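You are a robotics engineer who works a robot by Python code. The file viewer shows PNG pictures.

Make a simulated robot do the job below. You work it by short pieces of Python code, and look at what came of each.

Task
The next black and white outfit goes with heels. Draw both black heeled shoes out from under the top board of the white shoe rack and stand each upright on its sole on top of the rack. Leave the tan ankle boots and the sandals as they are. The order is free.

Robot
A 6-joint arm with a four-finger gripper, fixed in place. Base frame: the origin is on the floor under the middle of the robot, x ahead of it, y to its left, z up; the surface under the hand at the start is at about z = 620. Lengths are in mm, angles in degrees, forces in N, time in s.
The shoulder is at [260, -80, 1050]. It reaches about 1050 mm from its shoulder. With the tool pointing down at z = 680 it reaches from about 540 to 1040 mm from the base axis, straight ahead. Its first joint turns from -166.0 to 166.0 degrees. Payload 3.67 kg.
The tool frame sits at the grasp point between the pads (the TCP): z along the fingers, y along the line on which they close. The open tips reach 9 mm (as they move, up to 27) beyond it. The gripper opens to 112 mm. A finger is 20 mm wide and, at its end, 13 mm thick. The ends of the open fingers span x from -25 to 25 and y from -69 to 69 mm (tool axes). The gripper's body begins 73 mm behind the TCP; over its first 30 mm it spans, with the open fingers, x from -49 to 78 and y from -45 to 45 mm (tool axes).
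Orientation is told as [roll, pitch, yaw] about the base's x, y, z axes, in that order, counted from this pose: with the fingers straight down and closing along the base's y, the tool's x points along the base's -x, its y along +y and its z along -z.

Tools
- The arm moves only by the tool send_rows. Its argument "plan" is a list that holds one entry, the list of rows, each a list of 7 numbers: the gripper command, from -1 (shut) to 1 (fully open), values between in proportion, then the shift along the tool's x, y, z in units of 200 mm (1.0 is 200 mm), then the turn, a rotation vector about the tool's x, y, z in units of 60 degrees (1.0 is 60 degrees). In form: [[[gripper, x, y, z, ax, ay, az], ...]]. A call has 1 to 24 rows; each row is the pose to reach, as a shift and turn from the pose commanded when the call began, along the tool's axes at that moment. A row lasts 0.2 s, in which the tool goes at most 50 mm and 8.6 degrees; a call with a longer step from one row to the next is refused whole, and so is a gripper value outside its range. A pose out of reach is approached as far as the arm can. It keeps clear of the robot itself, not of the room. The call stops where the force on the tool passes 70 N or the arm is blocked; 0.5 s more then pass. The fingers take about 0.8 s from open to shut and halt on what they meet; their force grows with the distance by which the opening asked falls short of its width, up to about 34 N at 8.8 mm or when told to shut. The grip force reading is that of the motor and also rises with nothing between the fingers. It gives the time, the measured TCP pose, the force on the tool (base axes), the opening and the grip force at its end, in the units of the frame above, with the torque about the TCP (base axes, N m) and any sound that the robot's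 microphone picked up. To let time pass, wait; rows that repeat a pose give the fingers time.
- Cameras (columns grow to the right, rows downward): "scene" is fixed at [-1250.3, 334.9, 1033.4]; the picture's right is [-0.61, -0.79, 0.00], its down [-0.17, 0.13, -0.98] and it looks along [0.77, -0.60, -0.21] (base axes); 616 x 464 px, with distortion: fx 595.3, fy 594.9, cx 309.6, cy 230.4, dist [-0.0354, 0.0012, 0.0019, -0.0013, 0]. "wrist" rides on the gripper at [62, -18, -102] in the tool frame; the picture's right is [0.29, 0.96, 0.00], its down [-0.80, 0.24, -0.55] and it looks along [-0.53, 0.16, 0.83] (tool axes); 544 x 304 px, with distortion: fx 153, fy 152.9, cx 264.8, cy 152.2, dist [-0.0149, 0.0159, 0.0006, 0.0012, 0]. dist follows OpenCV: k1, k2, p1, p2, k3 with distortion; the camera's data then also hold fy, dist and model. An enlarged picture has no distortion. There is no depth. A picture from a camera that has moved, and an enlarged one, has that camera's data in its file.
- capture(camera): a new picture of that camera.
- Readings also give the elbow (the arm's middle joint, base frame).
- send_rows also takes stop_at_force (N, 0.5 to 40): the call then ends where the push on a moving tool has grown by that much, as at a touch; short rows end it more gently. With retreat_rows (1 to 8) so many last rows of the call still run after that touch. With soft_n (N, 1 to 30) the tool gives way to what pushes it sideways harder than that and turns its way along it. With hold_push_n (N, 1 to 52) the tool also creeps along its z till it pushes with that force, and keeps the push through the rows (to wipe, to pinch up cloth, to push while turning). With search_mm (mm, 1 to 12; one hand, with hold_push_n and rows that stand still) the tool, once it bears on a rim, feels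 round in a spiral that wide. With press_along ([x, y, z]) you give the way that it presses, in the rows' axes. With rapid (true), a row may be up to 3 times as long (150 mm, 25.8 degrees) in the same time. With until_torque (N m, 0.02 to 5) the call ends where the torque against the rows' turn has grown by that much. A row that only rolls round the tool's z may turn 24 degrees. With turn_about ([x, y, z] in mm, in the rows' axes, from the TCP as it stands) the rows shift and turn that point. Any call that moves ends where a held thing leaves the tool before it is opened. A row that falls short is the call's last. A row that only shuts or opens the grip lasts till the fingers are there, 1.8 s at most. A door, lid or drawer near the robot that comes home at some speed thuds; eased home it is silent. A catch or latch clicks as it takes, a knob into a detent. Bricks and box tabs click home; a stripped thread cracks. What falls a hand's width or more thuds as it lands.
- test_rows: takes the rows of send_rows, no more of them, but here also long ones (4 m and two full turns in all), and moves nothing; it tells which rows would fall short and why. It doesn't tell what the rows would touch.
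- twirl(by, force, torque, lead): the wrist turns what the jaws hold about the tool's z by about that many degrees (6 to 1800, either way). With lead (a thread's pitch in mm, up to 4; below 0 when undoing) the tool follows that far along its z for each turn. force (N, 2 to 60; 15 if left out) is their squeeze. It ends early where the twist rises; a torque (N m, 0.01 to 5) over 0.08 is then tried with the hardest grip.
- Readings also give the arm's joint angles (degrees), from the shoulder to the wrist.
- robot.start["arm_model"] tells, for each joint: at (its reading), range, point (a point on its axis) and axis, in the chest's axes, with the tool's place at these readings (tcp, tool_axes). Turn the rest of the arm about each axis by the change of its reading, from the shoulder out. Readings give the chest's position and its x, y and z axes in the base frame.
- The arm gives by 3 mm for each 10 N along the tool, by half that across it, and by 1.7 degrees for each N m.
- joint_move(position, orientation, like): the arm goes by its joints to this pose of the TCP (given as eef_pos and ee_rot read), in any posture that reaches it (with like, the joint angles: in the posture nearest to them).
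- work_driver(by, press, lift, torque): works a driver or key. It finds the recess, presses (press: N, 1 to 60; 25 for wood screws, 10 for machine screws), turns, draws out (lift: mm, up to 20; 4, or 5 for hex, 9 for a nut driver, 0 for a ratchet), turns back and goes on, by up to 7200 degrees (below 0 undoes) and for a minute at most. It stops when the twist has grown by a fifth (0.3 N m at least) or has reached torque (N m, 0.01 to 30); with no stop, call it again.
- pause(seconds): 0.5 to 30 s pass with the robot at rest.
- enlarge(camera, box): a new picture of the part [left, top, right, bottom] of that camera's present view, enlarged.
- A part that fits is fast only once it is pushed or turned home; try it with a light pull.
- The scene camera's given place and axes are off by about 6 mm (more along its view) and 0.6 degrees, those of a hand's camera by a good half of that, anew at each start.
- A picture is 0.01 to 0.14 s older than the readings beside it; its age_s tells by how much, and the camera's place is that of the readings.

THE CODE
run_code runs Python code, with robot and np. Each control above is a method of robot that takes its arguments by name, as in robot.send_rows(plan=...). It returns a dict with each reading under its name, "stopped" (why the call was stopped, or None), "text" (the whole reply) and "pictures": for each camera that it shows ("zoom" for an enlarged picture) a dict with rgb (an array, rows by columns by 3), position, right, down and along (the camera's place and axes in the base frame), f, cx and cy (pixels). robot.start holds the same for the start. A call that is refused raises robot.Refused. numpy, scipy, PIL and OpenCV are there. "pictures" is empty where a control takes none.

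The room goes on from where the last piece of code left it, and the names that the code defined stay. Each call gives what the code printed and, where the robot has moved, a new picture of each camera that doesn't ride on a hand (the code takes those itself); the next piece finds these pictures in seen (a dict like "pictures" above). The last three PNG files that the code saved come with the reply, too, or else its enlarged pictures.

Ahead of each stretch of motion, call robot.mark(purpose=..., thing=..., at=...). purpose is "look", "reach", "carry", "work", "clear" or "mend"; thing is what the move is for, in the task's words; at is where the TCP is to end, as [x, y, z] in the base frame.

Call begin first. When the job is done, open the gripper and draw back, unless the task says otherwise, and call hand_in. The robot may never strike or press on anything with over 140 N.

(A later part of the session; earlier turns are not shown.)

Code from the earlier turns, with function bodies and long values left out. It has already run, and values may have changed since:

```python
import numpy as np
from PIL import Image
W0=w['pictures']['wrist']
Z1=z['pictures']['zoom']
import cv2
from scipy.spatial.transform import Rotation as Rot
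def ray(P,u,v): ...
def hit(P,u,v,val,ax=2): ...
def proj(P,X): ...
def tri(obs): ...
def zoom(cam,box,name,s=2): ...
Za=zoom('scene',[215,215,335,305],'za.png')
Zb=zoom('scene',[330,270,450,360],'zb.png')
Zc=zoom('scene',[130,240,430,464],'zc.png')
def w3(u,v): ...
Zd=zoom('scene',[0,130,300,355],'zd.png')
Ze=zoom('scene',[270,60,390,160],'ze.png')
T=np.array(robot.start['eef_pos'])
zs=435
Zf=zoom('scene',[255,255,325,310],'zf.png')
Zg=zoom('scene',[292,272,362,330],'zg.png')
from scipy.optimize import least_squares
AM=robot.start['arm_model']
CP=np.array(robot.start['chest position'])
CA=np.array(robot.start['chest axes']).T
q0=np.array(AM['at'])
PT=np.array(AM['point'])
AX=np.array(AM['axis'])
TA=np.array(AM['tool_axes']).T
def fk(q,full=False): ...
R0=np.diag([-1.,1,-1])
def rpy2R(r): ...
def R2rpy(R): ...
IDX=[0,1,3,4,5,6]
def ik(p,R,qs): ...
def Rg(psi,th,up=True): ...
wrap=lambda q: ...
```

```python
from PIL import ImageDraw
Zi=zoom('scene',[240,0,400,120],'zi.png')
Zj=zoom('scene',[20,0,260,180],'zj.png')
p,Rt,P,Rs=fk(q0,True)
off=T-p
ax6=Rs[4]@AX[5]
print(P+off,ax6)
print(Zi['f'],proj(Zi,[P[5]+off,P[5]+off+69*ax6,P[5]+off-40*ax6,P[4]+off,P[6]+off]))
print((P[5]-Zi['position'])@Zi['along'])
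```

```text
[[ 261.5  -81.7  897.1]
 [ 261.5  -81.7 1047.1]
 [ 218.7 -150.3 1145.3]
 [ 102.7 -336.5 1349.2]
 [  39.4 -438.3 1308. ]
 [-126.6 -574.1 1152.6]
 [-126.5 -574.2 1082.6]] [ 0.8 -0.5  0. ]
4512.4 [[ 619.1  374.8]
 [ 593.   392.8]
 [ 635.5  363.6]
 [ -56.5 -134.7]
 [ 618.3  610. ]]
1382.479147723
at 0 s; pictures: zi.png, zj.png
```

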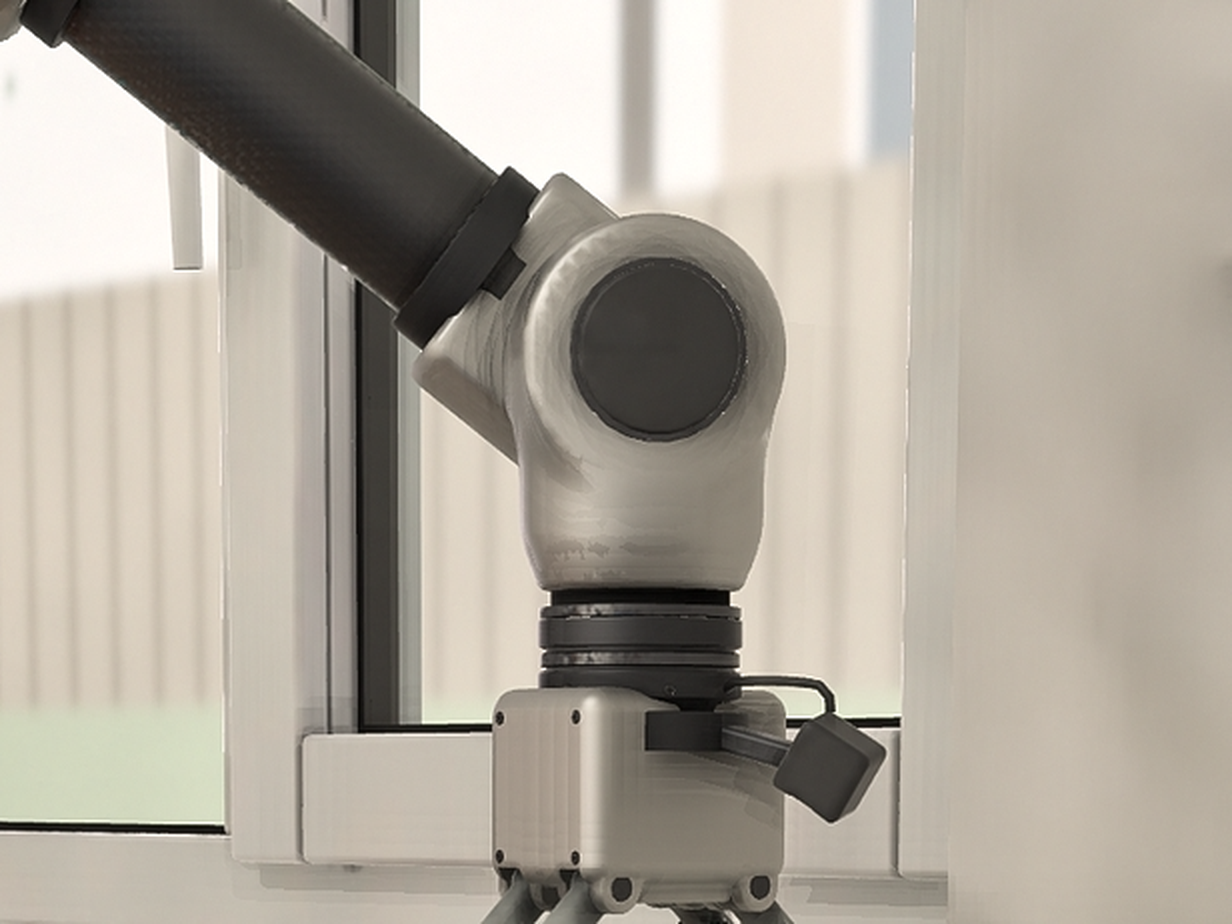

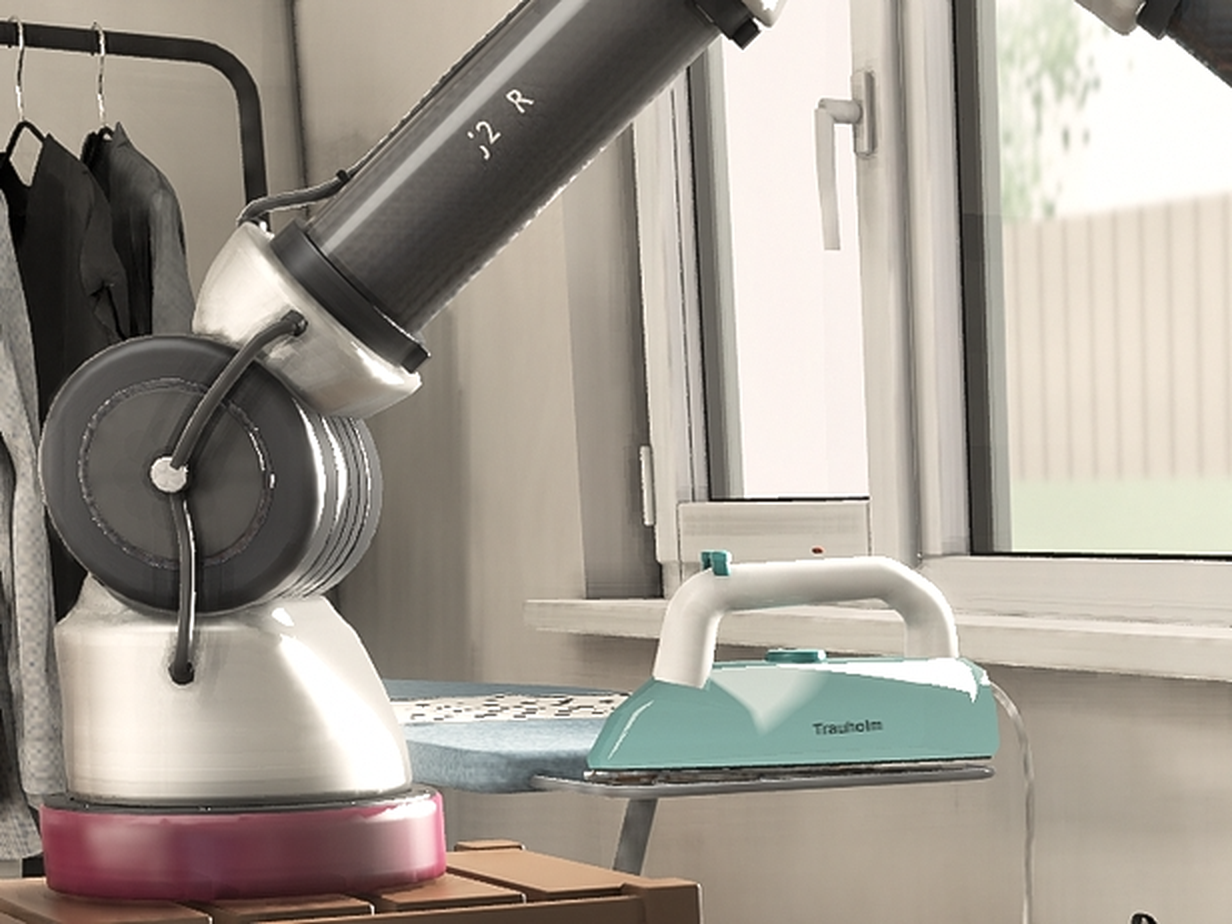

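```python
from scipy.interpolate import PchipInterpolator
# scene camera correction (rotation only, from the fingertips)
def corr(P,dR,dp=np.zeros(3)):
    Q=dict(P)
    for k in ('right','down','along'): Q[k]=dR@np.array(P[k])
    Q['position']=np.array(P['position'])+dp
    return Q
d_obs=ray(Ze,440,864)[1]+ray(Ze,778,841)[1]+ray(Ze,285,853)[1]
d_true=ray(Ze,416.6,880.9)[1]+ray(Ze,748.2,857.4)[1]+ray(Ze,259.2,869.9)[1]
dRs=Rot.align_vectors([d_true],[d_obs])[0].as_matrix()
sc=lambda P:corr(P,dRs)
print('FL',tri([(W0,*w3(705,615)),(sc(Za),88,195)]))
print('low',tri([(W0,*w3(1172,57)),(sc(Zc),588,785)]),'mid',tri([(W0,*w3(1137,367)),(sc(Zc),320,198)]))
yf=-561
print('top',hit(sc(Za),110,203,yf,1),'under',hit(sc(Za),112,252,yf,1),'shelf',hit(sc(Za),147,806,yf-4,1),'shelfR',hit(sc(Zc),1060,543,yf-4,1),'topR',hit(sc(Zb),634,226,yf,1))
print('top step',hit(sc(Zd),640,178,-255,1))
zs=430
for n,uv,z in [('A tip',(63,252),zs+10),('A heel bottom near',(290,184),zs),('A ball right',(205,250),zs+3),('B tip',(262,378),zs+10),('B heel bottom',(472,285),zs),('B ball right',(405,365),zs+3),('sandal heel',(392,435),zs)]:
    print(n,hit(sc(Z1),*uv,z))
BOX={'top':([-400,-880,606],[345,-561,622]),'shelf':([-380,-875,414],[330,-565,430]),'sideL':([328,-880,0],[345,-561,622]),'sideR':([-400,-880,0],[-380,-561,622]),
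 'step1':([-378,-256,0],[380,256,402]),'step2':([-128,-256,0],[380,256,632]),'step3':([122,-256,0],[380,256,865]),
 'boots':([90,-870,622],[320,-585,800]),'sandals':([-370,-850,430],[-118,-585,520]),'wall':([-2000,-1000,0],[2000,-885,2500])}
def bdist(X,b):
    lo,hi=np.array(b[0],float),np.array(b[1],float)
    d=np.maximum(lo-X,X-hi)
    return np.linalg.norm(np.maximum(d,0),axis=1)+np.minimum(d.max(1),0)
def grid(xs,ys,zs): return np.array([[x,y,z] for x in xs for y in ys for z in zs],float)
def handpts(op):
    h=op/2; tip=9+18*min(1,np.sqrt(max(0,1-(op/112)**2)))
    f=grid([-25,0,25],[-h-13,-h,h,h+13],np.linspace(tip-45,tip,4))
    kn=grid([-25,25],[-h-20,h+20],[tip-55,tip-42])
    body=grid([-28,0,28],[-40,0,40],np.linspace(-138,-73,6))
    und=grid([-49],[-20,0,20],[-73,-88,-103])
    cam=grid([50,82],[-38,-18,0],[-98,-115,-138])
    return {'fing':np.r_[f,kn],'body':body,'under':und,'cam':cam}
def armsph(q,p,R):
    pp,RR,P,Rs=fk(q,True); P=P+(p-pp)
    ax6=Rs[4]@AX[5]; fe=P[5]+69*ax6; L=lambda a,b,n:np.linspace(a,b,n)
    fd=(P[4]-fe)/np.linalg.norm(P[4]-fe)
    return {'flange':(L(p-R[:,2]*138,p-R[:,2]*165,3),32),'w3':(L(p-R[:,2]*175,P[5],5),41),'w2':(L(P[5]-15*ax6,fe+15*ax6,6),44),
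      'fend':(L(fe,fe+fd*50,4),42),'fore':(L(fe+fd*50,P[4],12),33),'elb':(L(P[4],P[3],4),55),'upper':(L(P[2],P[3],10),55)}
def clear(p,R,q,op=112,extra=None):
    out=[]
    for n,X in handpts(op).items():
        Xw=p+X@R.T
        for bn,b in BOX.items(): out.append((bdist(Xw,b).min(),n,bn))
    for n,(X,r) in armsph(q,p,R).items():
        for bn,b in BOX.items(): out.append((bdist(X,b).min()-r,n,bn))
    if extra is not None:
        Xw=p+extra@R.T
        for bn,b in BOX.items(): out.append((bdist(Xw,b).min(),'SHOE',bn))
    return sorted(out)
def check(poses,qs,op=112,extra=None,k=3):
    q=np.array(qs,float)
    for i,(p,R) in enumerate(poses):
        q,e=ik(p,R,q); c=clear(p,R,q,op,extra)
        print(i,p.round(0),q[IDX].round(0),'e%.0f'%e,' '.join('%s/%s:%.0f'%(n,b,d) for d,n,b in c[:k]))
    return q
def path(wps,n,ease=True):
    # wps: rows x,y,z,psi,theta
    wps=np.array(wps,float); d=np.diff(wps,axis=0)
    s=np.r_[0,np.cumsum(np.sqrt((d[:,:3]**2).sum(1)/50**2+(d[:,3:]**2).sum(1)/8.6**2))]
    f=PchipInterpolator(s,wps)
    w=np.ones(n)
    if ease: w[0]=.5;w[-1]=.4;w[-2]=.8
    u=np.cumsum(w)/w.sum()*s[-1]
    return [(v[:3],Rg(v[3],v[4])) for v in f(u)]
def rows(poses,grips,p0,Rc):
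    if np.isscalar(grips): grips=[grips]*len(poses)
    out=[];pp,RR=p0,Rc;mx=[0,0]
    for (p,R),g in zip(poses,grips):
        out.append([float(g),*map(float,Rc.T@(p-p0)/200),*map(float,Rot.from_matrix(Rc.T@R).as_rotvec(degrees=True)/60)])
        mx=[max(mx[0],np.linalg.norm(p-pp)),max(mx[1],np.degrees(Rot.from_matrix(RR.T@R).magnitude()))];pp,RR=p,R
    print('max step %.1f mm %.1f deg'%tuple(mx))
    return out
print(Rg(-90,90))
wp=[[*T,-90,90],[-125,-535,820,-45,75],[-110,-505,690,5,55],[-85,-505,575,22,38],[-58,-540,500,18,28]]
ps=path(wp,24)
check(ps,q0)
rw=rows(ps,1,T,R0)
print(robot.test_rows(plan=[rw])['text'])
```

```text
FL (array([ 349.1, -560.2,  618.2]), [np.float64(0.10786169721443993), np.float64(0.10786169721430326)])
low (array([-374.7, -248.5,  397.1]), [np.float64(1.7320465596617356), np.float64(1.7320465596617163)]) mid (array([-123.2, -250.1,  626.4]), [np.float64(1.2292926025866158), np.float64(1.2292926025865114)])
top [ 337.  -561.   617.7] under [ 336.8 -561.   602.5] shelf [ 333.1 -565.   426.1] shelfR [-376.5 -565.   428.3] topR [-383.2 -561.   620.8]
top step [ 137.5 -255.   854.6]
A tip [ 189.1 -596.1  440. ]
A heel bottom near [ 234.9 -799.3  430. ]
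A ball right [ 157.2 -676.   433. ]
B tip [ -42.7 -568.6  440. ]
B heel bottom [  19.5 -767.5  430. ]
B ball right [ -60.4 -651.2  433. ]
sandal heel [-125.4 -589.1  430. ]
[[-1. -0. -0.]
 [-0.  1. -0.]
 [ 0.  0. -1.]]
0 [-126. -571.  910.] [ 121.   40.   89.   -1.   50. -124.] e0 fing/boots:213 w2/wall:227 upper/step3:228
1 [-126. -565.  897.] [ 121.   39.   93.   -3.   46. -129.] e0 fing/boots:201 upper/step3:229 under/boots:233
2 [-126. -559.  885.] [ 121.   39.   96.   -5.   41. -133.] e0 fing/boots:189 under/boots:221 upper/step3:229
3 [-126. -554.  871.] [ 121.   39.  100.   -7.   36. -137.] e0 fing/boots:178 under/boots:210 body/boots:218
4 [-126. -548.  858.] [ 121.   39.  103.   -9.   31. -142.] e0 fing/boots:169 under/boots:202 body/boots:206
5 [-126. -543.  844.] [ 121.   39.  106.  -11.   25. -146.] e0 fing/boots:161 under/boots:196 body/boots:196
6 [-125. -538.  830.] [ 122.   39.  110.  -12.   19. -151.] e0 fing/boots:153 body/boots:188 under/boots:192
7 [-125. -534.  816.] [ 123.   40.  112.  -13.   13. -157.] e0 fing/boots:145 fing/top:179 body/boots:182
8 [-124. -529.  802.] [ 123.   41.  114.   -8.    8. -169.] e0 fing/boots:141 fing/top:164 body/boots:180
9 [-123. -524.  788.] [ 125.   42.  112.   13.    6. -196.] e0 fing/boots:140 fing/top:150 body/boots:181
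10 [-122. -520.  774.] [ 128.   44.  108.   40.    8. -232.] e0 fing/top:138 fing/boots:144 body/boots:185
11 [-120. -515.  759.] [ 132.   46.  106.   62.   11. -263.] e0 fing/top:126 fing/boots:145 body/boots:185
12 [-118. -511.  744.] [ 136.   48.  106.   77.   15. -287.] e0 fing/top:116 fing/boots:144 body/boots:184
13 [-116. -508.  728.] [ 138.   51.  105.   85.   19. -303.] e0 fing/top:107 fing/boots:145 body/boots:185
14 [-113. -506.  711.] [ 141.   53.  104.   89.   24. -315.] e0 fing/top:95 fing/boots:144 body/top:177
15 [-110. -505.  692.] [ 143.   57.  103.   91.   29. -323.] e0 fing/top:77 fing/boots:143 body/top:160
16 [-107. -505.  670.] [ 144.   61.  101.   91.   34. -329.] e0 fing/top:57 fing/boots:141 body/top:141
17 [-102. -505.  645.] [ 146.   66.   97.   90.   39. -334.] e0 fing/top:36 body/top:121 fing/sandals:126
18 [ -96. -505.  618.] [ 147.   71.   93.   88.   44. -337.] e0 fing/top:14 body/top:100 fing/sandals:101
19 [ -89. -505.  591.] [ 148.   76.   89.   88.   49. -341.] e0 fing/top:10 fing/sandals:78 body/top:85
20 [ -82. -506.  563.] [ 149.   81.   86.   90.   53. -344.] e0 fing/top:27 w2/step2:52 fing/sandals:60
21 [ -72. -518.  535.] [ 148.   87.   81.   93.   56. -346.] e0 w2/step2:30 fing/sandals:36 w3/step2:42
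22 [ -63. -533.  512.] [ 147.   91.   78.   97.   59. -347.] e0 fing/sandals:14 w2/step2:32 w3/step2:41
23 [ -58. -540.  500.] [ 147.   93.   76.   99.   60. -348.] e0 fing/sandals:5 w2/step2:35 fing/shelf:44
max step 32.1 mm 6.8 deg
would fall short: row 16, 17, 18, 19, 20, 21, 22, 23, 24 (row 16: joint 6 at its end (1 is at the shoulder); short by 18.0 mm and 5.0 degrees; another posture of the arm reaches the last pose)
at 0 s; pictures: scene
```

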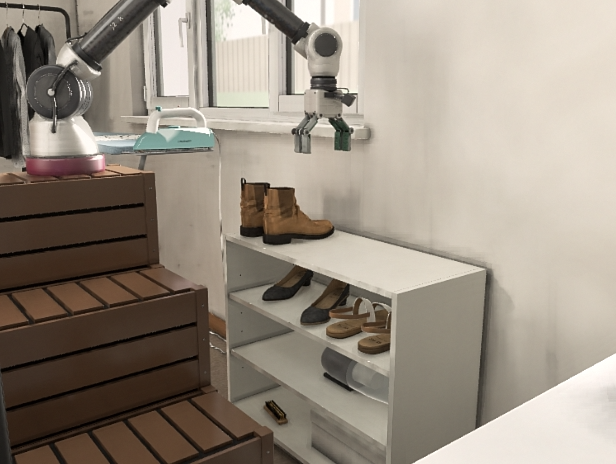

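```python
BOX['top']=([-400,-880,602],[350,-560,620]);BOX['shelf']=([-380,-875,412],[335,-564,428])
def Rd(psi,th): return Rg(psi,th,False)
def path(wps,n,ease=True):
    wps=np.array(wps,float); d=np.diff(wps,axis=0)
    s=np.r_[0,np.cumsum(np.sqrt((d[:,:3]**2).sum(1)/50**2+(d[:,3:]**2).sum(1)/8.6**2))]
    f=PchipInterpolator(s,wps)
    w=np.ones(n)
    if ease: w[0]=.5;w[-1]=.4;w[-2]=.8
    u=np.cumsum(w)/w.sum()*s[-1]
    return [(v[:3],Rd(v[3],v[4])) for v in f(u)]
def handpts(op):
    h=op/2; tip=9+18*min(1,np.sqrt(max(0,1-(op/112)**2)))
    f=grid([-25,0,25],[-h-13,-h,h,h+13],np.linspace(tip-45,tip,4))
    kn=grid([-25,25],[-h-20,h+20],[tip-55,tip-42])
    body=grid([-28,0,28],[-40,0,40],np.linspace(-138,-73,6))
    und=grid([-49,49],[-20,0,20],[-73,-88,-103])
    c=np.array([69.4,-20.2,-113.6]);M=np.array([[.29,.96,0],[-.8,.24,-.55],[-.53,.16,.83]])
    cam=np.r_[c+grid([-12,12],[-12,12],[-12,14])@M,[[72,-20,-141]]]
    return {'fing':np.r_[f,kn],'body':body,'under':und,'cam':cam}
E1=np.array([-90,-480,670.]);RE1=Rd(18,45)
qE,e=ik(E1,RE1,[135,70,0,110,-60,-45,0]);print(qE,e,R2rpy(RE1))
for s in np.linspace(0,1,13):
    q=q0+(qE-q0)*s;p,R=fk(q);c=clear(p,R,q)
    print(p.round(0),R[:,2].round(2),' '.join('%s/%s:%.0f'%(n,b,d) for d,n,b in c[:3]))
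ps=path([[*E1,18,45],[-80,-495,570,18,40],[-52,-545,485,17,32],[-19,-650,462,17,30]],14)
q=check(ps,qE)
print('A');check([(np.array([210,-676,462.]),Rd(15,27))],q,85,k=6)
```

```text
[146.1  61.1   0.  123.  -70.2 -46.3  -5.5] 5.230237668050536e-13 [  0. -45. -72.]
[-128. -572.  919.] [ 0. -0. -1.] fing/boots:222 w2/wall:225 upper/step3:229
[-165. -559.  890.] [-0.1 -0.  -1. ] upper/step3:226 w2/wall:244 fing/wall:248
[-197. -546.  863.] [-0.2 -0.  -1. ] upper/step3:223 fing/top:234 under/boots:260
[-222. -536.  837.] [-0.2 -0.1 -1. ] fing/top:206 upper/step3:221 fing/sideR:247
[-239. -527.  811.] [-0.3 -0.1 -0.9] fing/top:179 upper/step3:218 fing/sideR:219
[-248. -520.  786.] [-0.3 -0.2 -0.9] fing/top:154 fing/sideR:194 upper/step3:215
[-249. -514.  761.] [-0.3 -0.2 -0.9] fing/top:132 fing/sideR:173 under/top:203
[-241. -509.  737.] [-0.2 -0.3 -0.9] fing/top:112 fing/sideR:155 under/top:185
[-224. -504.  714.] [-0.2 -0.4 -0.9] fing/top:97 fing/sideR:144 under/top:171
[-200. -500.  695.] [-0.1 -0.5 -0.9] fing/top:87 fing/sideR:144 under/top:162
[-168. -494.  680.] [-0.  -0.5 -0.8] fing/top:78 under/top:159 body/top:159
[-131. -488.  672.] [ 0.1 -0.6 -0.8] fing/top:70 cam/step2:145 body/top:154
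[ -90. -480.  670.] [ 0.2 -0.7 -0.7] fing/top:68 cam/step2:109 under/step2:138
0 [ -90. -480.  657.] [146.  63. 122. -70. -47.  -7.] e0 fing/top:60 cam/step2:102 under/step2:131
1 [ -88. -483.  631.] [146.  67. 120. -68. -49.  -8.] e0 fing/top:40 cam/step2:95 w3/step2:118
2 [ -85. -487.  606.] [146.  71. 117. -67. -50. -10.] e0 fing/top:30 cam/step2:96 w3/step2:99
3 [ -82. -492.  582.] [145.  75. 114. -66. -52. -11.] e0 fing/top:26 w2/step2:80 w3/step2:81
4 [ -78. -498.  560.] [145.  78. 111. -66. -54. -11.] e0 fing/top:34 w2/step2:59 fend/step2:62
5 [ -73. -507.  536.] [144.  82. 108. -65. -57. -11.] e0 w2/step2:38 fend/step2:41 w3/step2:45
6 [ -66. -518.  514.] [143.  86. 104. -64. -59. -11.] e0 w2/step2:25 fing/sandals:27 fend/step2:28
7 [ -58. -532.  496.] [141.  90. 100. -63. -61. -11.] e0 fing/sandals:13 w2/step2:26 fend/step2:31
8 [ -51. -547.  484.] [139.  92.  98. -61. -62. -10.] e0 fing/sandals:7 fing/shelf:30 w2/step2:38
9 [ -44. -566.  476.] [137.  93.  95. -60. -63.  -8.] e0 fing/sandals:8 fing/shelf:22 under/top:52
10 [ -36. -589.  469.] [134.  95.  92. -58. -63.  -7.] e0 fing/sandals:1 fing/shelf:15 body/sandals:44
11 [ -29. -615.  464.] [131.  96.  88. -56. -62.  -4.] e0 fing/sandals:1 fing/shelf:10 body/sandals:38
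12 [ -22. -638.  462.] [129.  97.  86. -55. -61.  -2.] e0 fing/sandals:8 fing/shelf:8 under/shelf:29
13 [ -19. -650.  462.] [127.  97.  84. -54. -61.  -1.] e0 fing/shelf:8 fing/sandals:11 cam/shelf:28
A
0 [ 210. -676.  462.] [ 96.  98.  93. -19. -74.  -4.] e0 fing/shelf:2 cam/shelf:10 under/shelf:23 elb/boots:27 w3/top:29 flange/top:38
at 0 s; pictures: none, as the robot has not moved
```

```python
robot.mark(purpose='reach',thing='black heeled shoe next to the sandals',at=[-19,-650,462])
r=robot.joint_move(position=E1.tolist(),orientation=[0,-45,-72],like=[float(v) for v in qE])
print(r['text'])
def wcap(name,rot=True):
    W=robot.capture(camera='wrist')['pictures']['wrist']
    im=Image.fromarray(W['rgb']).resize((1632,912),Image.LANCZOS)
    W=dict(W);W['f']*=3;W['fy']*=3;W['cx']=(W['cx']+.5)*3-.5;W['cy']=(W['cy']+.5)*3-.5
    if rot:
        im=im.rotate(180);W['right']=-np.array(W['right']);W['down']=-np.array(W['down']);W['cx']=1631-W['cx'];W['cy']=911-W['cy']
        d=np.array(W['dist'],float).copy();d[2:4]*=-1;W['dist']=d
    im.save(name);W['rgb']=np.array(im);return W
def wzoom(box,name,s=2):
    # box in the coordinates of the turned, 3x picture
    l,t,r_,b=box; bx=[int((1632-r_)/3),int((912-b)/3),int((1632-l)/3),int((912-t)/3)]
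    z=dict(robot.enlarge(camera='wrist',box=bx)['pictures']['zoom'])
    im=Image.fromarray(z['rgb']); im=im.resize((im.width*s,im.height*s),Image.LANCZOS).rotate(180);im.save(name)
    z['f']*=s; z['cx']=im.width-1-((z['cx']+.5)*s-.5); z['cy']=im.height-1-((z['cy']+.5)*s-.5)
    z['right']=-np.array(z['right']);z['down']=-np.array(z['down']);z['rgb']=np.array(im)
    return z
W1=wcap('w1.png')
Zk=zoom('scene',[170,150,350,300],'zk.png')
```

```text
clock: 2.7
eef_pos: [-90.6, -479.9, 668.4]
ee_rot: [-0.4, -44.6, -71.6]
force: [-0.8, -0.8, -0.3]
torque: [0.03, 0.01, -0.02]
opening: 111.9
grip_force: 0.0
joint angles: [146.0, 61.0, 0.0, 123.2, -69.9, -46.0, -6.0]
elbow: [-64.3, -297.5, 1220.5]
chest position: [260.2, -0.8, 1049.7]
chest axes: [[1.0, 0.0, -0.0004], [0.0, 1.0, 0.0014], [0.0004, -0.0014, 1.0]]
at 3 s; pictures: scene, w1.png, zk.png
```

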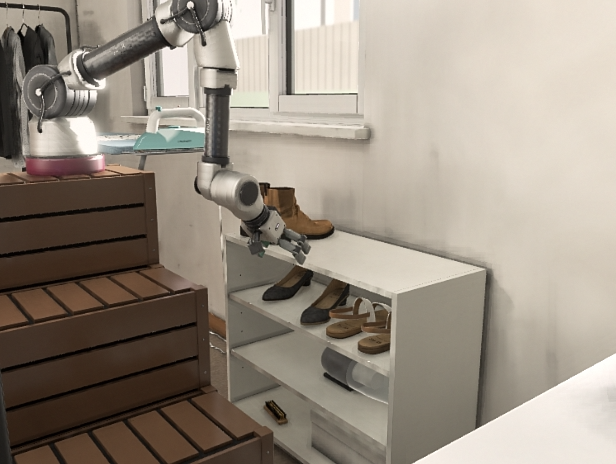

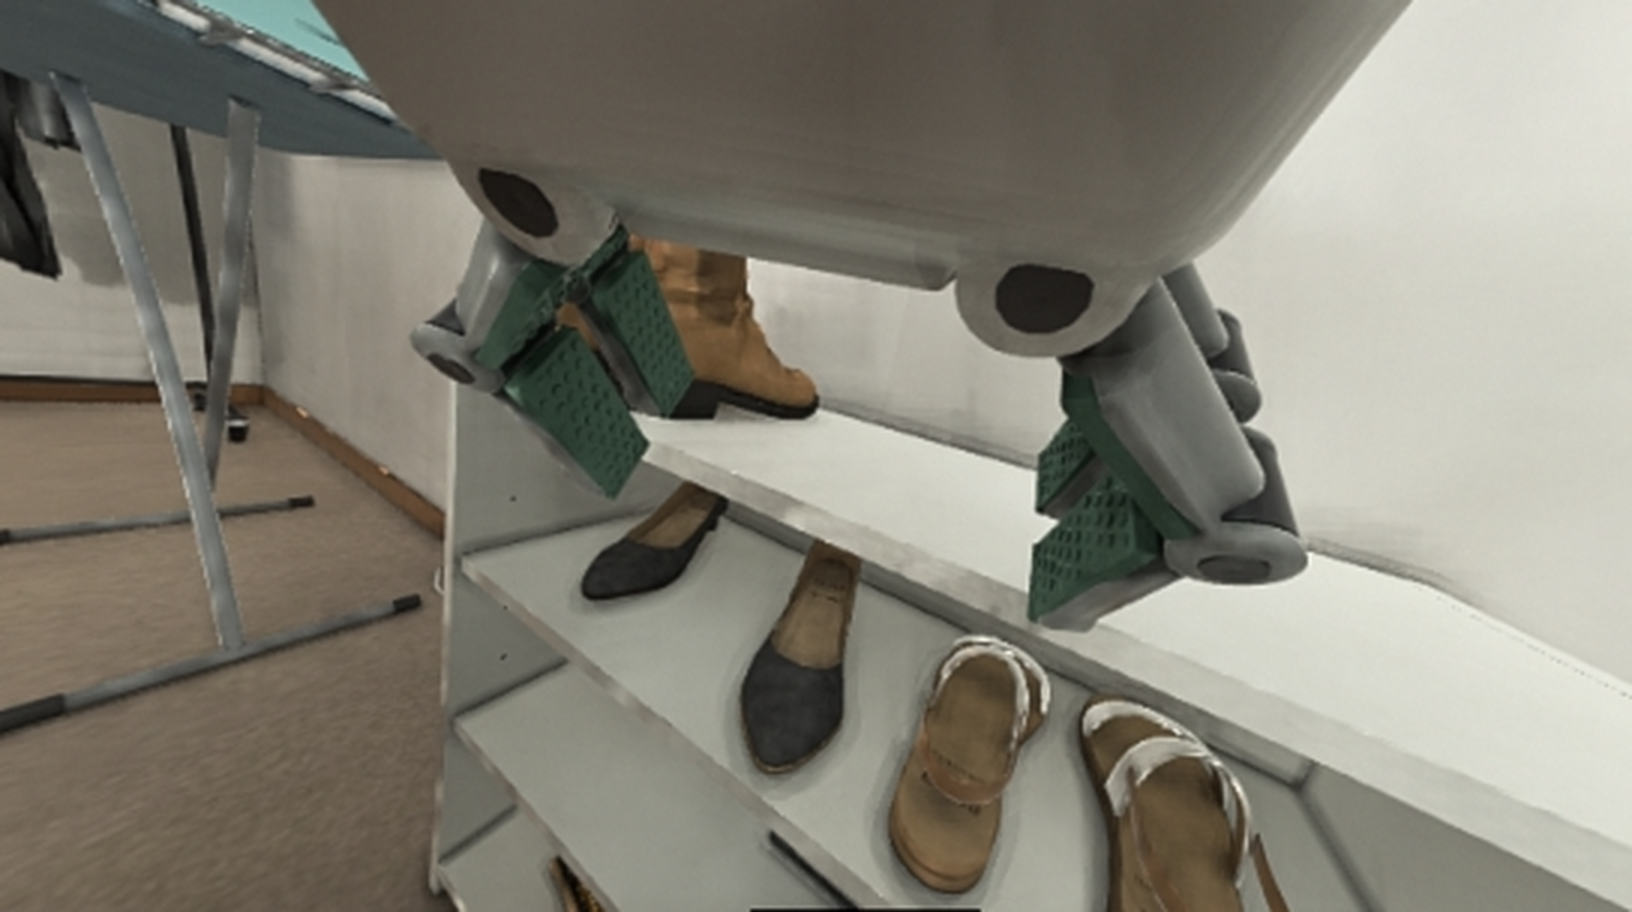

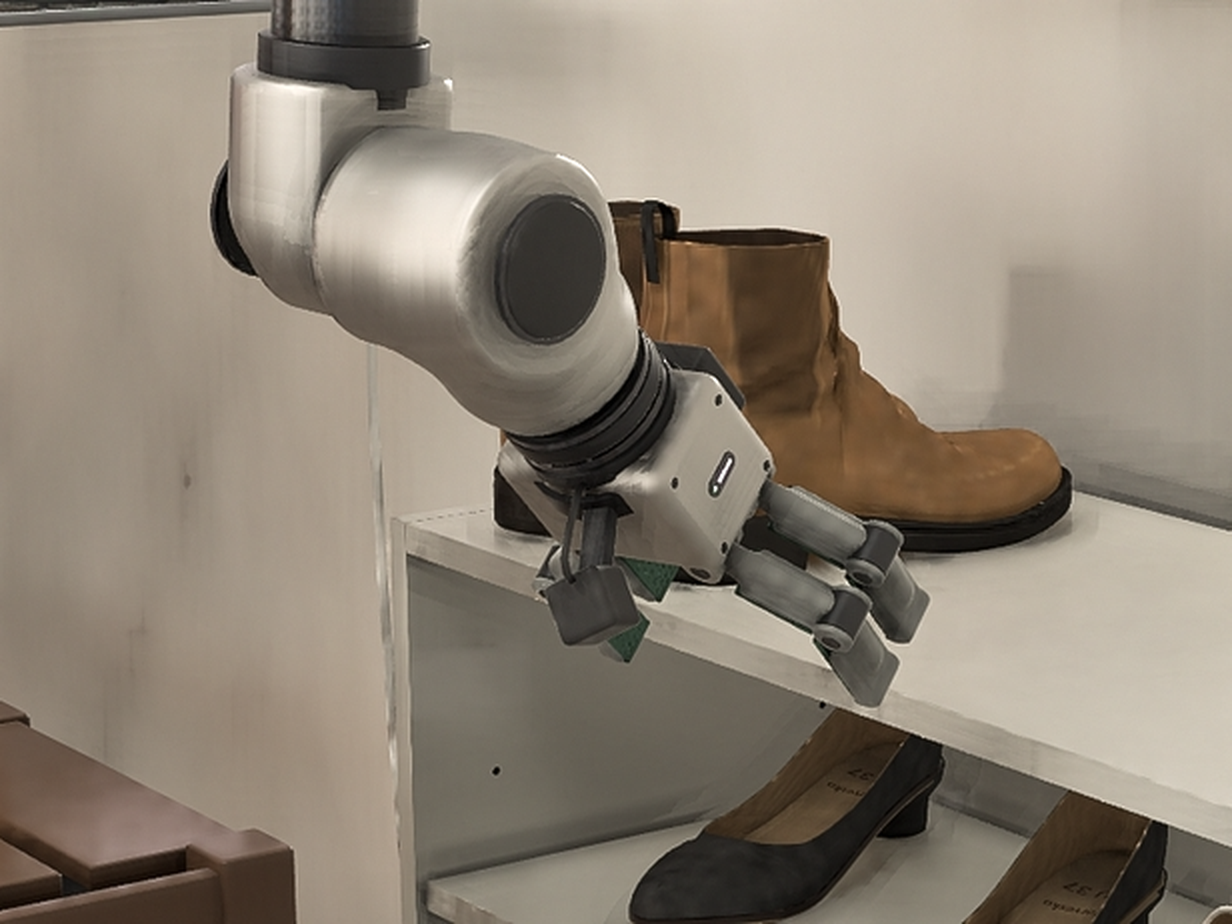

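```python
WB=wzoom([620,510,1040,810],'wb.png')
WA=wzoom([440,440,800,680],'wa.png')
WS=wzoom([700,560,1240,912],'ws.png')
r1=r
```

```text
at 3 s; pictures: wb.png, wa.png, ws.png
```

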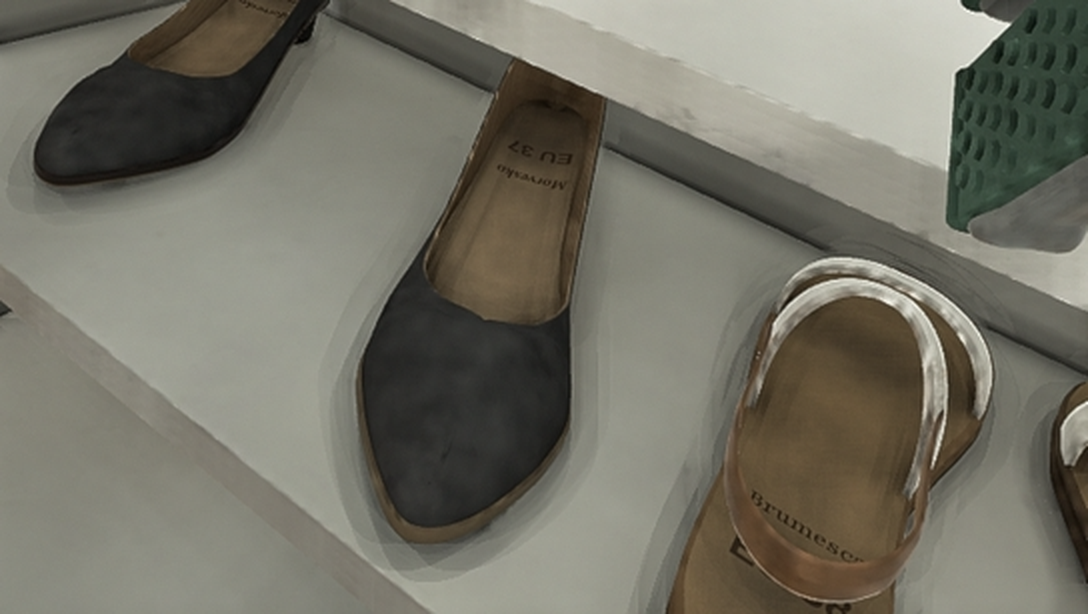

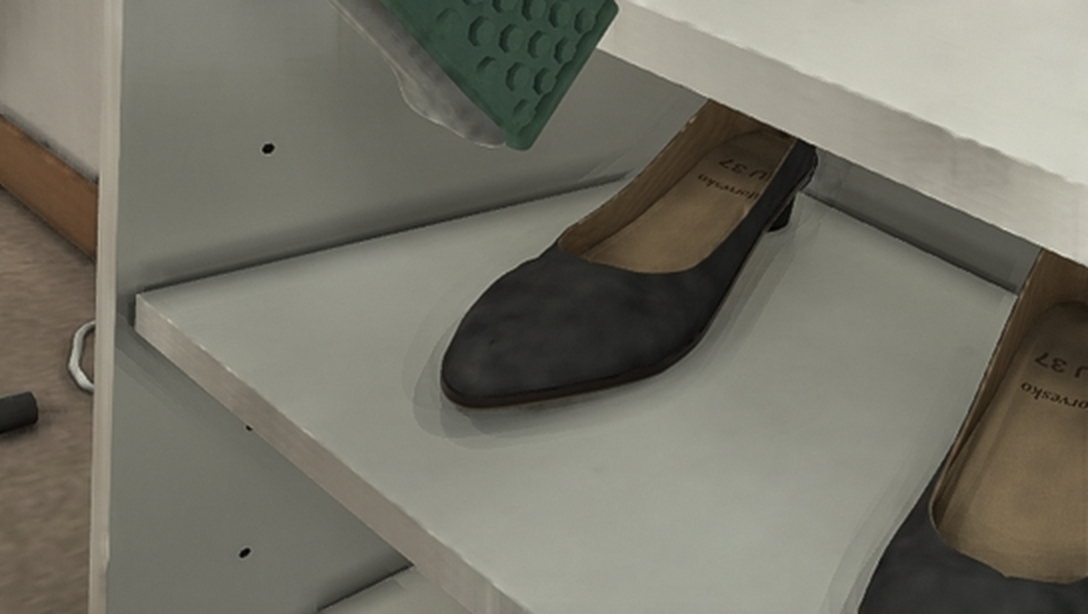

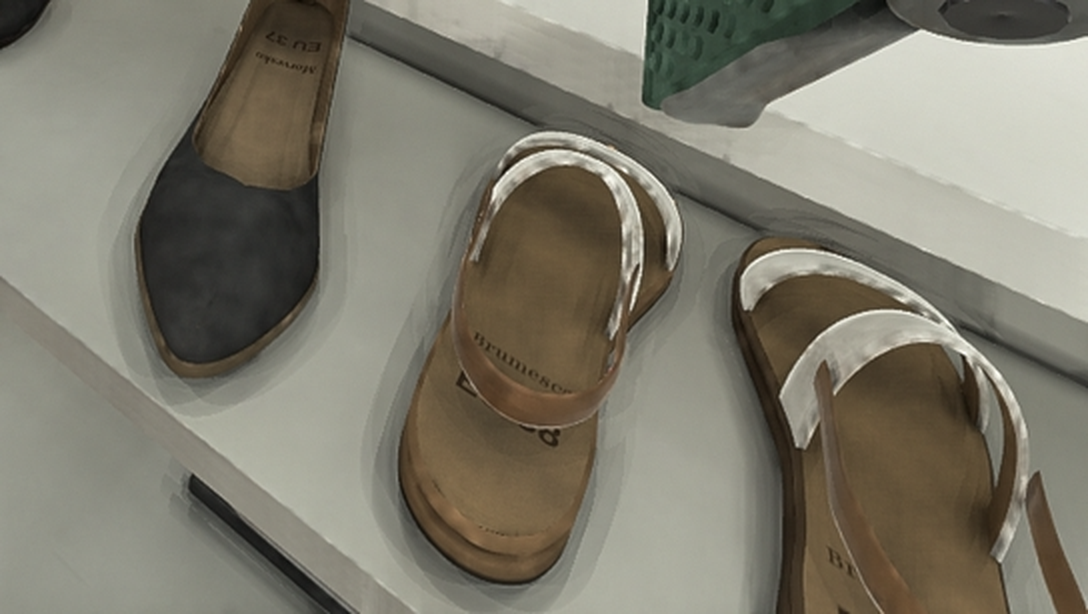

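```python
feat={'shelf corner':[(WA,141,295),(Za,147,806)],'hole':[(WA,268,148),(Za,261,617)],
'B37':[(WB,519,148),(Zg,742,355)],'Bo':[(WB,500,168),(Zg,664,390)],'A37':[(WA,731,165),(Zf,778,348)],'Ao':[(WA,702,178),(Zf,700,378)],
'sandB':[(WB,757,498),(Zg,893,810)],'Bthroat':[(WB,485,319),(Zg,440,567)],'Amark':[(WA,464,341),(Zf,232,650)]}
for n,(a,b) in feat.items():
    X,e=tri([a,(sc(b[0]),b[1],b[2])]);print(n,X,np.round(e,1))
p1=np.array(r1['eef_pos']);R1=rpy2R(r1['ee_rot'])
for d in [(25,56,9),(5,56,9),(25,-56,9),(25,-69,9),(-25,-69,9),(5,-69,9)]:
    X=p1+R1@np.array(d);print(d,'WA',proj(WA,X),'WB',proj(WB,X),'Zk',proj(sc(Zk),X))
def ortho(P,z,xr,yr,s=3,name=None):
    xs=np.arange(xr[1],xr[0],-1/s);ys=np.arange(yr[0],yr[1],1/s)
    G=np.array(np.meshgrid(xs,ys));X=np.c_[G[0].ravel(),G[1].ravel(),np.full(G[0].size,z)]
    uv=proj(P,X).reshape(len(ys),len(xs),2).astype(np.float32)
    im=Image.fromarray(cv2.remap(np.array(P['rgb']),uv[...,0],uv[...,1],cv2.INTER_CUBIC));d=ImageDraw.Draw(im)
    for x in range(int(np.ceil(xr[0]/50)*50),int(xr[1]),50): d.line([((xr[1]-x)*s,0),((xr[1]-x)*s,im.height)],fill=(255,0,0));d.text(((xr[1]-x)*s+2,2),str(x),fill=(255,255,0))
    for y in range(int(np.ceil(yr[0]/50)*50),int(yr[1]),50): d.line([(0,(y-yr[0])*s),(im.width,(y-yr[0])*s)],fill=(255,0,0));d.text((2,(y-yr[0])*s+2),str(y),fill=(255,255,0))
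    if name: im.save(name)
    return im
ortho(WB,435,(-200,100),(-800,-540),4,'o1.png');ortho(WA,435,(100,350),(-800,-540),4,'o2.png')
```

```text
shelf corner [ 374.2 -589.6  409.3] [1.3 1.3]
hole [ 389.2 -642.1  458.7] [1.1 1.1]
B37 [  47.1 -764.1  460.7] [2.3 2.3]
Bo [  44.8 -743.3  458.8] [2.3 2.3]
A37 [ 260.2 -791.8  463.1] [3.1 3.1]
Ao [ 259.5 -772.6  460.6] [3. 3.]
sandB [-118.5 -658.7  446.2] [2.4 2.4]
Bthroat [ -11.3 -646.4  461.4] [2.5 2.5]
Amark [ 222.9 -633.5  440.4] [2.1 2.1]
(25, 56, 9) WA [[519.  173.3]] WB [[95.7 -3.1]] Zk [[635.3 661.4]]
(5, 56, 9) WA [[614.9  22.5]] WB [[ 172.3 -123.6]] Zk [[656.3 620.7]]
(25, -56, 9) WA [[1615.8  493.9]] WB [[971.9 253.1]] Zk [[860.3 702.1]]
(25, -69, 9) WA [[1767.4  538.2]] WB [[1093.   288.5]] Zk [[887.7 707.1]]
(-25, -69, 9) WA [[1758.7   75.5]] WB [[1086.1  -81.1]] Zk [[938.6 600.6]]
(5, -69, 9) WA [[1763.4  327.3]] WB [[1089.9  120. ]] Zk [[908.2 664.1]]
at 3 s; pictures: o1.png, o2.png
```

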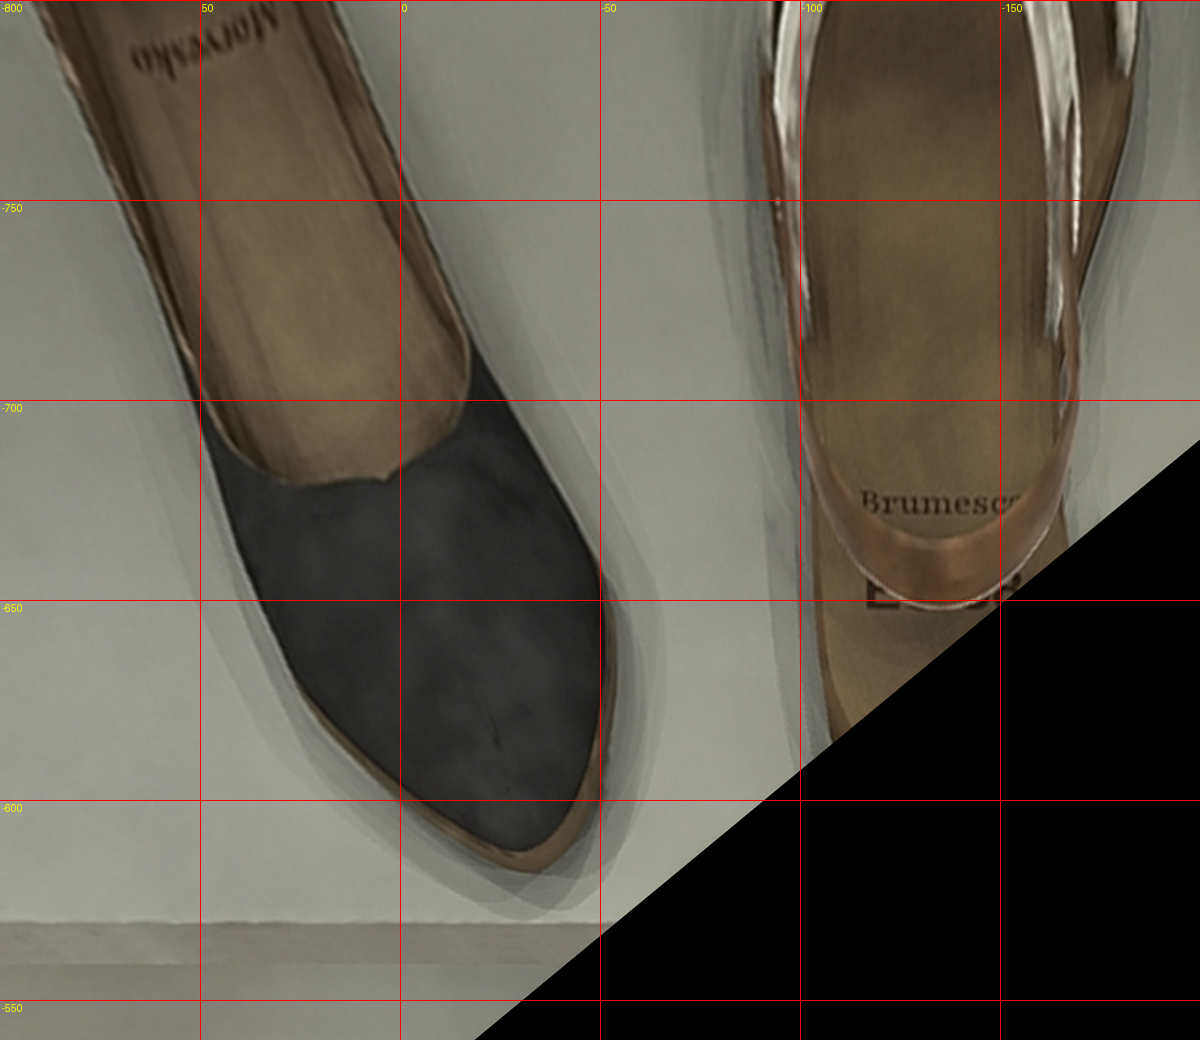

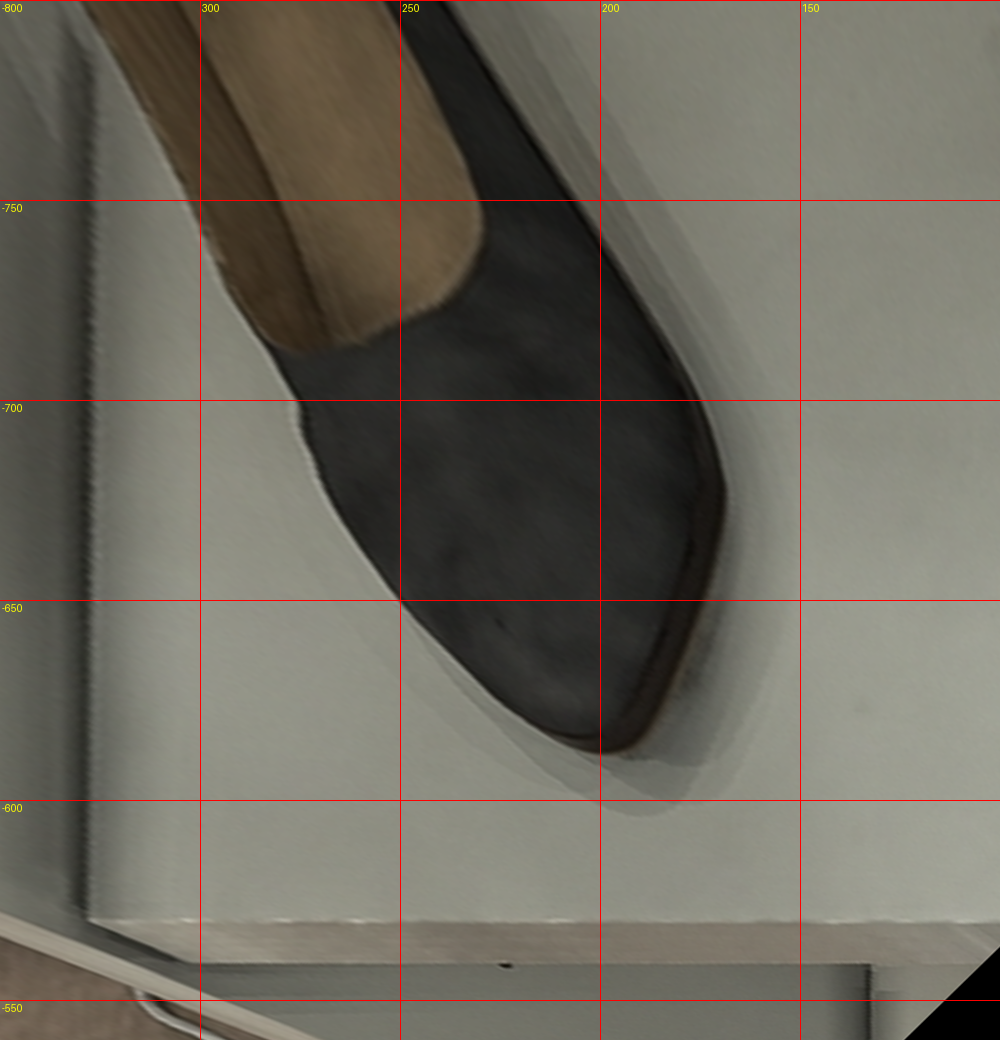

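```python
# each picture: (P, kind, tool R)
TR={}
for P in (W0,): TR[id(P)]=R0
for P in (W1,WA,WB,WS): TR[id(P)]=R1
def camfix(P,x):
    if id(P) in TR:
        Rt=TR[id(P)]; return corr(P,Rot.from_rotvec(Rt@np.radians(x[9:12])).as_matrix(),Rt@x[6:9])
    return corr(P,Rot.from_rotvec(np.radians(x[3:6])).as_matrix(),x[0:3])
RAYC={}
def rayx(P,u,v,x):
    k=(id(P),u,v)
    if k not in RAYC: RAYC[k]=ray(P,u,v)
    o,d=RAYC[k]
    if id(P) in TR:
        Rt=TR[id(P)]; return o+Rt@x[6:9],Rot.from_rotvec(Rt@np.radians(x[9:12])).apply(d)
    return o+x[:3],Rot.from_rotvec(np.radians(x[3:6])).apply(d)
feat['FL']=[(W0,*w3(705,615)),(Za,88,195)]
feat['low']=[(W0,*w3(1172,57)),(Zc,588,785)];feat['mid']=[(W0,*w3(1137,367)),(Zc,320,198)]
known=[(Ze,440,864,T+(-25,56,-9)),(Ze,778,841,T+(-25,-56,-9)),(Ze,655,830,T+(25,-56,-9)),
 (Zk,627,661,p1+R1@(25,56,9)),(WA,520,151,p1+R1@(25,56,9)),(WA,619,8,p1+R1@(5,56,9)),(WB,955,230,p1+R1@(25,-56,9))]
# lines along the rack: top edge, under edge, shelf edge
lines={'top':[(W0,*w3(882,3)),(W0,*w3(800,290)),(Za,110,203),(Zb,634,226),(WA,620,7),(WA,1085,184),(WS,1085,288)],
'under':[(Za,112,252),(Zb,632,293),(WA,600,50),(WA,1040,247),(WB,606,97),(WS,1085,355)],
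'shelf':[(Za,147,806),(Zc,1060,543),(WA,141,295),(WA,520,607),(WB,428,612),(WB,2,268),(WS,415,612)]}
def BA():
    names=list(feat); X0=[tri([(sc(P) if id(P) not in TR else P,u,v) for P,u,v in feat[n]])[0] for n in names]
    x0=np.r_[np.zeros(12),[-561,620,603,-565,428,0],np.ravel(X0)]
    def res(x):
        out=list(x[:3]/6)+list(x[3:6]/.45)+list(x[6:9]/3)+list(x[9:12]/.3)
        yf,zt,zu,ys,zs,yaw=x[12:18];dirv=np.array([np.cos(np.radians(yaw)),np.sin(np.radians(yaw)),0])
        for P,u,v,X in known:
            o,d=rayx(P,u,v,x); out+=list(np.cross(X-o,d)/1.5)
        for i,n in enumerate(names):
            X=x[18+3*i:21+3*i]
            for P,u,v in feat[n]:
                o,d=rayx(P,u,v,x); out+=list(np.cross(X-o,d)/(3 if n in('FL','low','mid') else 1))
        for n,pt in (('top',(0,yf,zt)),('under',(0,yf,zu)),('shelf',(0,ys,zs))):
            for P,u,v in lines[n]:
                o,d=rayx(P,u,v,x); nn=np.cross(d,dirv);out.append((np.array(pt)-o)@nn/np.linalg.norm(nn)/1)
        i=names.index('shelf corner');X=x[18+3*i:21+3*i];out+=[X[2]-zs,X[1]-ys-X[0]*dirv[1]]
        out.append((yf-ys-3)/3)
        return np.array(out)
    s=least_squares(res,x0);x=s.x
    C=np.linalg.inv(s.jac.T@s.jac);sd=np.sqrt(np.diag(C))
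    with np.printoptions(precision=2):
        print('cost',2*s.cost,len(s.fun)-len(x));print('scene',x[:6],'wrist',x[6:12]);print('yf zt zu ys zs yaw',x[12:18],sd[12:18])
    F={}
    for i,n in enumerate(names): F[n]=x[18+3*i:21+3*i];print(n,F[n],sd[18+3*i:21+3*i])
    return x,F,s
xb,F,s=BA()
print(s.fun[12:33]);print(s.fun[-23:])
```

```text
cost 106.18944877557311 74
scene [ 2.1   1.57 -5.16 -0.16  0.12  0.18] wrist [ 1.12 -1.94 -2.67  0.24  0.31 -0.37]
yf zt zu ys zs yaw [-564.97  616.67  602.71 -573.95  423.14    0.19] [1.45 0.95 0.99 1.95 2.06 0.25]
shelf corner [ 338.1 -572.8  423. ] [4.4 2.6 2.1]
hole [ 337.5 -614.8  476.4] [10.7  6.1  4.4]
B37 [  42.4 -761.6  461.4] [2.7 3.2 2.2]
Bo [  39.8 -740.6  459.6] [2.7 3.2 2.2]
A37 [ 253.6 -788.2  463.5] [7.1 6.3 3.7]
Ao [ 250.8 -767.2  462. ] [7.3 6.3 3.8]
sandB [-123.2 -656.2  447.8] [1.7 2.2 1.9]
Bthroat [ -16.6 -643.5  462.8] [2.2 2.5 2.1]
Amark [ 201.8 -620.8  449. ] [5.8 4.1 3.4]
FL [ 344.6 -560.4  618.7] [6.1 3.2 3.6]
low [-380.1 -250.6  397.5] [3.3 3.1 3.5]
mid [-127.7 -250.3  625.3] [3.1 3.  3. ]
[ 0.4  0.4  0.4  0.1  0.2 -0.7  0.3  0.4 -0.4  0.5  0.1  1.2 -0.3 -0.5
  0.1 -0.3 -0.3 -0.2 -1.   0.2 -0.4]
[-0.9  1.4 -0.3 -1.7  0.8 -3.1  4.4  0.8 -0.7 -0.4 -1.1 -1.5  3.   0.3
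  0.4 -0.5  0.  -0.4  0.5 -0.9 -0.1 -0.   2. ]
at 3 s; pictures: none, as the robot has not moved
```

```python
BOX['top']=([-400,-880,601],[350,-561,620]);BOX['shelf']=([-380,-875,410],[335,-568,427]);BOX['sandals']=([-370,-850,425],[-103,-598,520])
for k in ('step1','step2','step3'): BOX[k][0][1]=-253
cp,cR=E1.copy(),RE1.copy()
ps=path([[*E1,18,45],[-72,-495,580,18,43],[-52,-520,520,18.5,38],[-35,-552,488,19,33]],9)
qn=np.array(r1['joint angles'])
check(ps,qn)
rw=rows(ps,1,cp,cR)
print(robot.test_rows(plan=[rw])['text'])
```

```text
0 [ -88. -481.  655.] [146.  63. 122. -69. -47.  -7.] e0 fing/top:58 cam/step2:105 under/step2:134
1 [ -83. -485.  626.] [145.  67. 120. -67. -48.  -9.] e0 fing/top:36 cam/step2:99 w3/step2:122
2 [ -77. -491.  599.] [144.  71. 117. -65. -49. -10.] e0 fing/top:27 cam/step2:101 body/top:103
3 [ -70. -497.  573.] [143.  75. 114. -63. -51. -12.] e0 fing/top:26 w2/step2:84 under/top:86
4 [ -62. -506.  548.] [142.  79. 111. -62. -53. -12.] e0 fing/top:38 fing/sandals:64 w2/step2:64
5 [ -54. -517.  525.] [141.  83. 108. -62. -56. -12.] e0 fing/sandals:42 fing/top:47 w2/step2:47
6 [ -46. -531.  506.] [139.  87. 104. -62. -58. -12.] e0 fing/sandals:25 w2/step2:41 fend/step2:45
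7 [ -39. -544.  494.] [138.  89. 101. -61. -60. -11.] e0 fing/sandals:12 fing/shelf:42 w2/step2:44
8 [ -35. -552.  488.] [137.  91.  99. -61. -61. -10.] e0 fing/sandals:10 fing/shelf:35 under/top:48
max step 29.6 mm 2.4 deg
every row is in reach
at 3 s; pictures: scene
```

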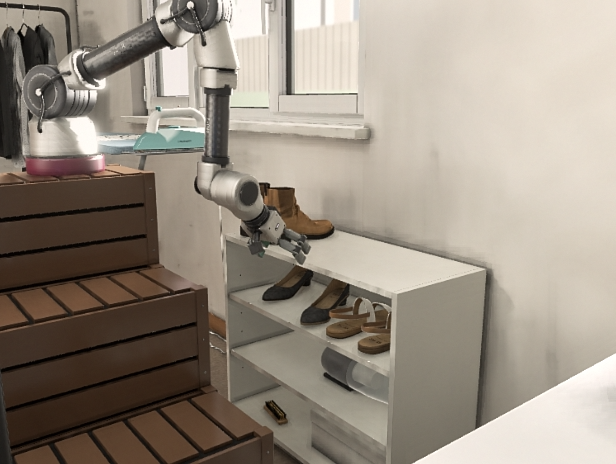

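```python
def go(ps,grips,**kw):
    global cp,cR,r,qn
    rw=rows(ps,grips,cp,cR)
    r=robot.send_rows(plan=[rw],**kw); print(r['text'])
    qn=np.array(r['joint angles'])
    if r['stopped']: cp,cR=np.array(r['eef_pos']),rpy2R(r['ee_rot'])
    else: cp,cR=ps[-1]
    print('aim',ps[-1][0],R2rpy(ps[-1][1]))
    return r
r2=go(ps,1)
p2=np.array(r2['eef_pos']);R2=rpy2R(r2['ee_rot'])
W2=wcap('w2.png');TR[id(W2)]=R2
W2b=wzoom([560,280,1180,780],'w2b.png');TR[id(W2b)]=R2
Zl=zoom('scene',[200,200,380,350],'zl.png')
```

```text
max step 29.6 mm 2.4 deg
clock: 5.7
eef_pos: [-35.4, -553.1, 488.6]
ee_rot: [-0.4, -56.8, -70.7]
force: [0.1, 0.1, -1.0]
torque: [-0.01, 0.0, 0.03]
opening: 111.9
grip_force: 0.1
joint angles: [137.5, 90.5, 0.0, 99.6, -60.9, -61.6, -10.9]
elbow: [-52.8, -364.8, 1006.7]
joints allow a turn about the tool's z of: [180.0, -160.0]
chest position: [260.2, -1.1, 1049.7]
chest axes: [[1.0, 0.0, -0.0005], [0.0, 1.0, 0.0016], [0.0005, -0.0016, 1.0]]
aim [ -35. -552.  488.] [  0. -57. -71.]
at 6 s; pictures: scene, w2.png, w2b.png, zl.png
```

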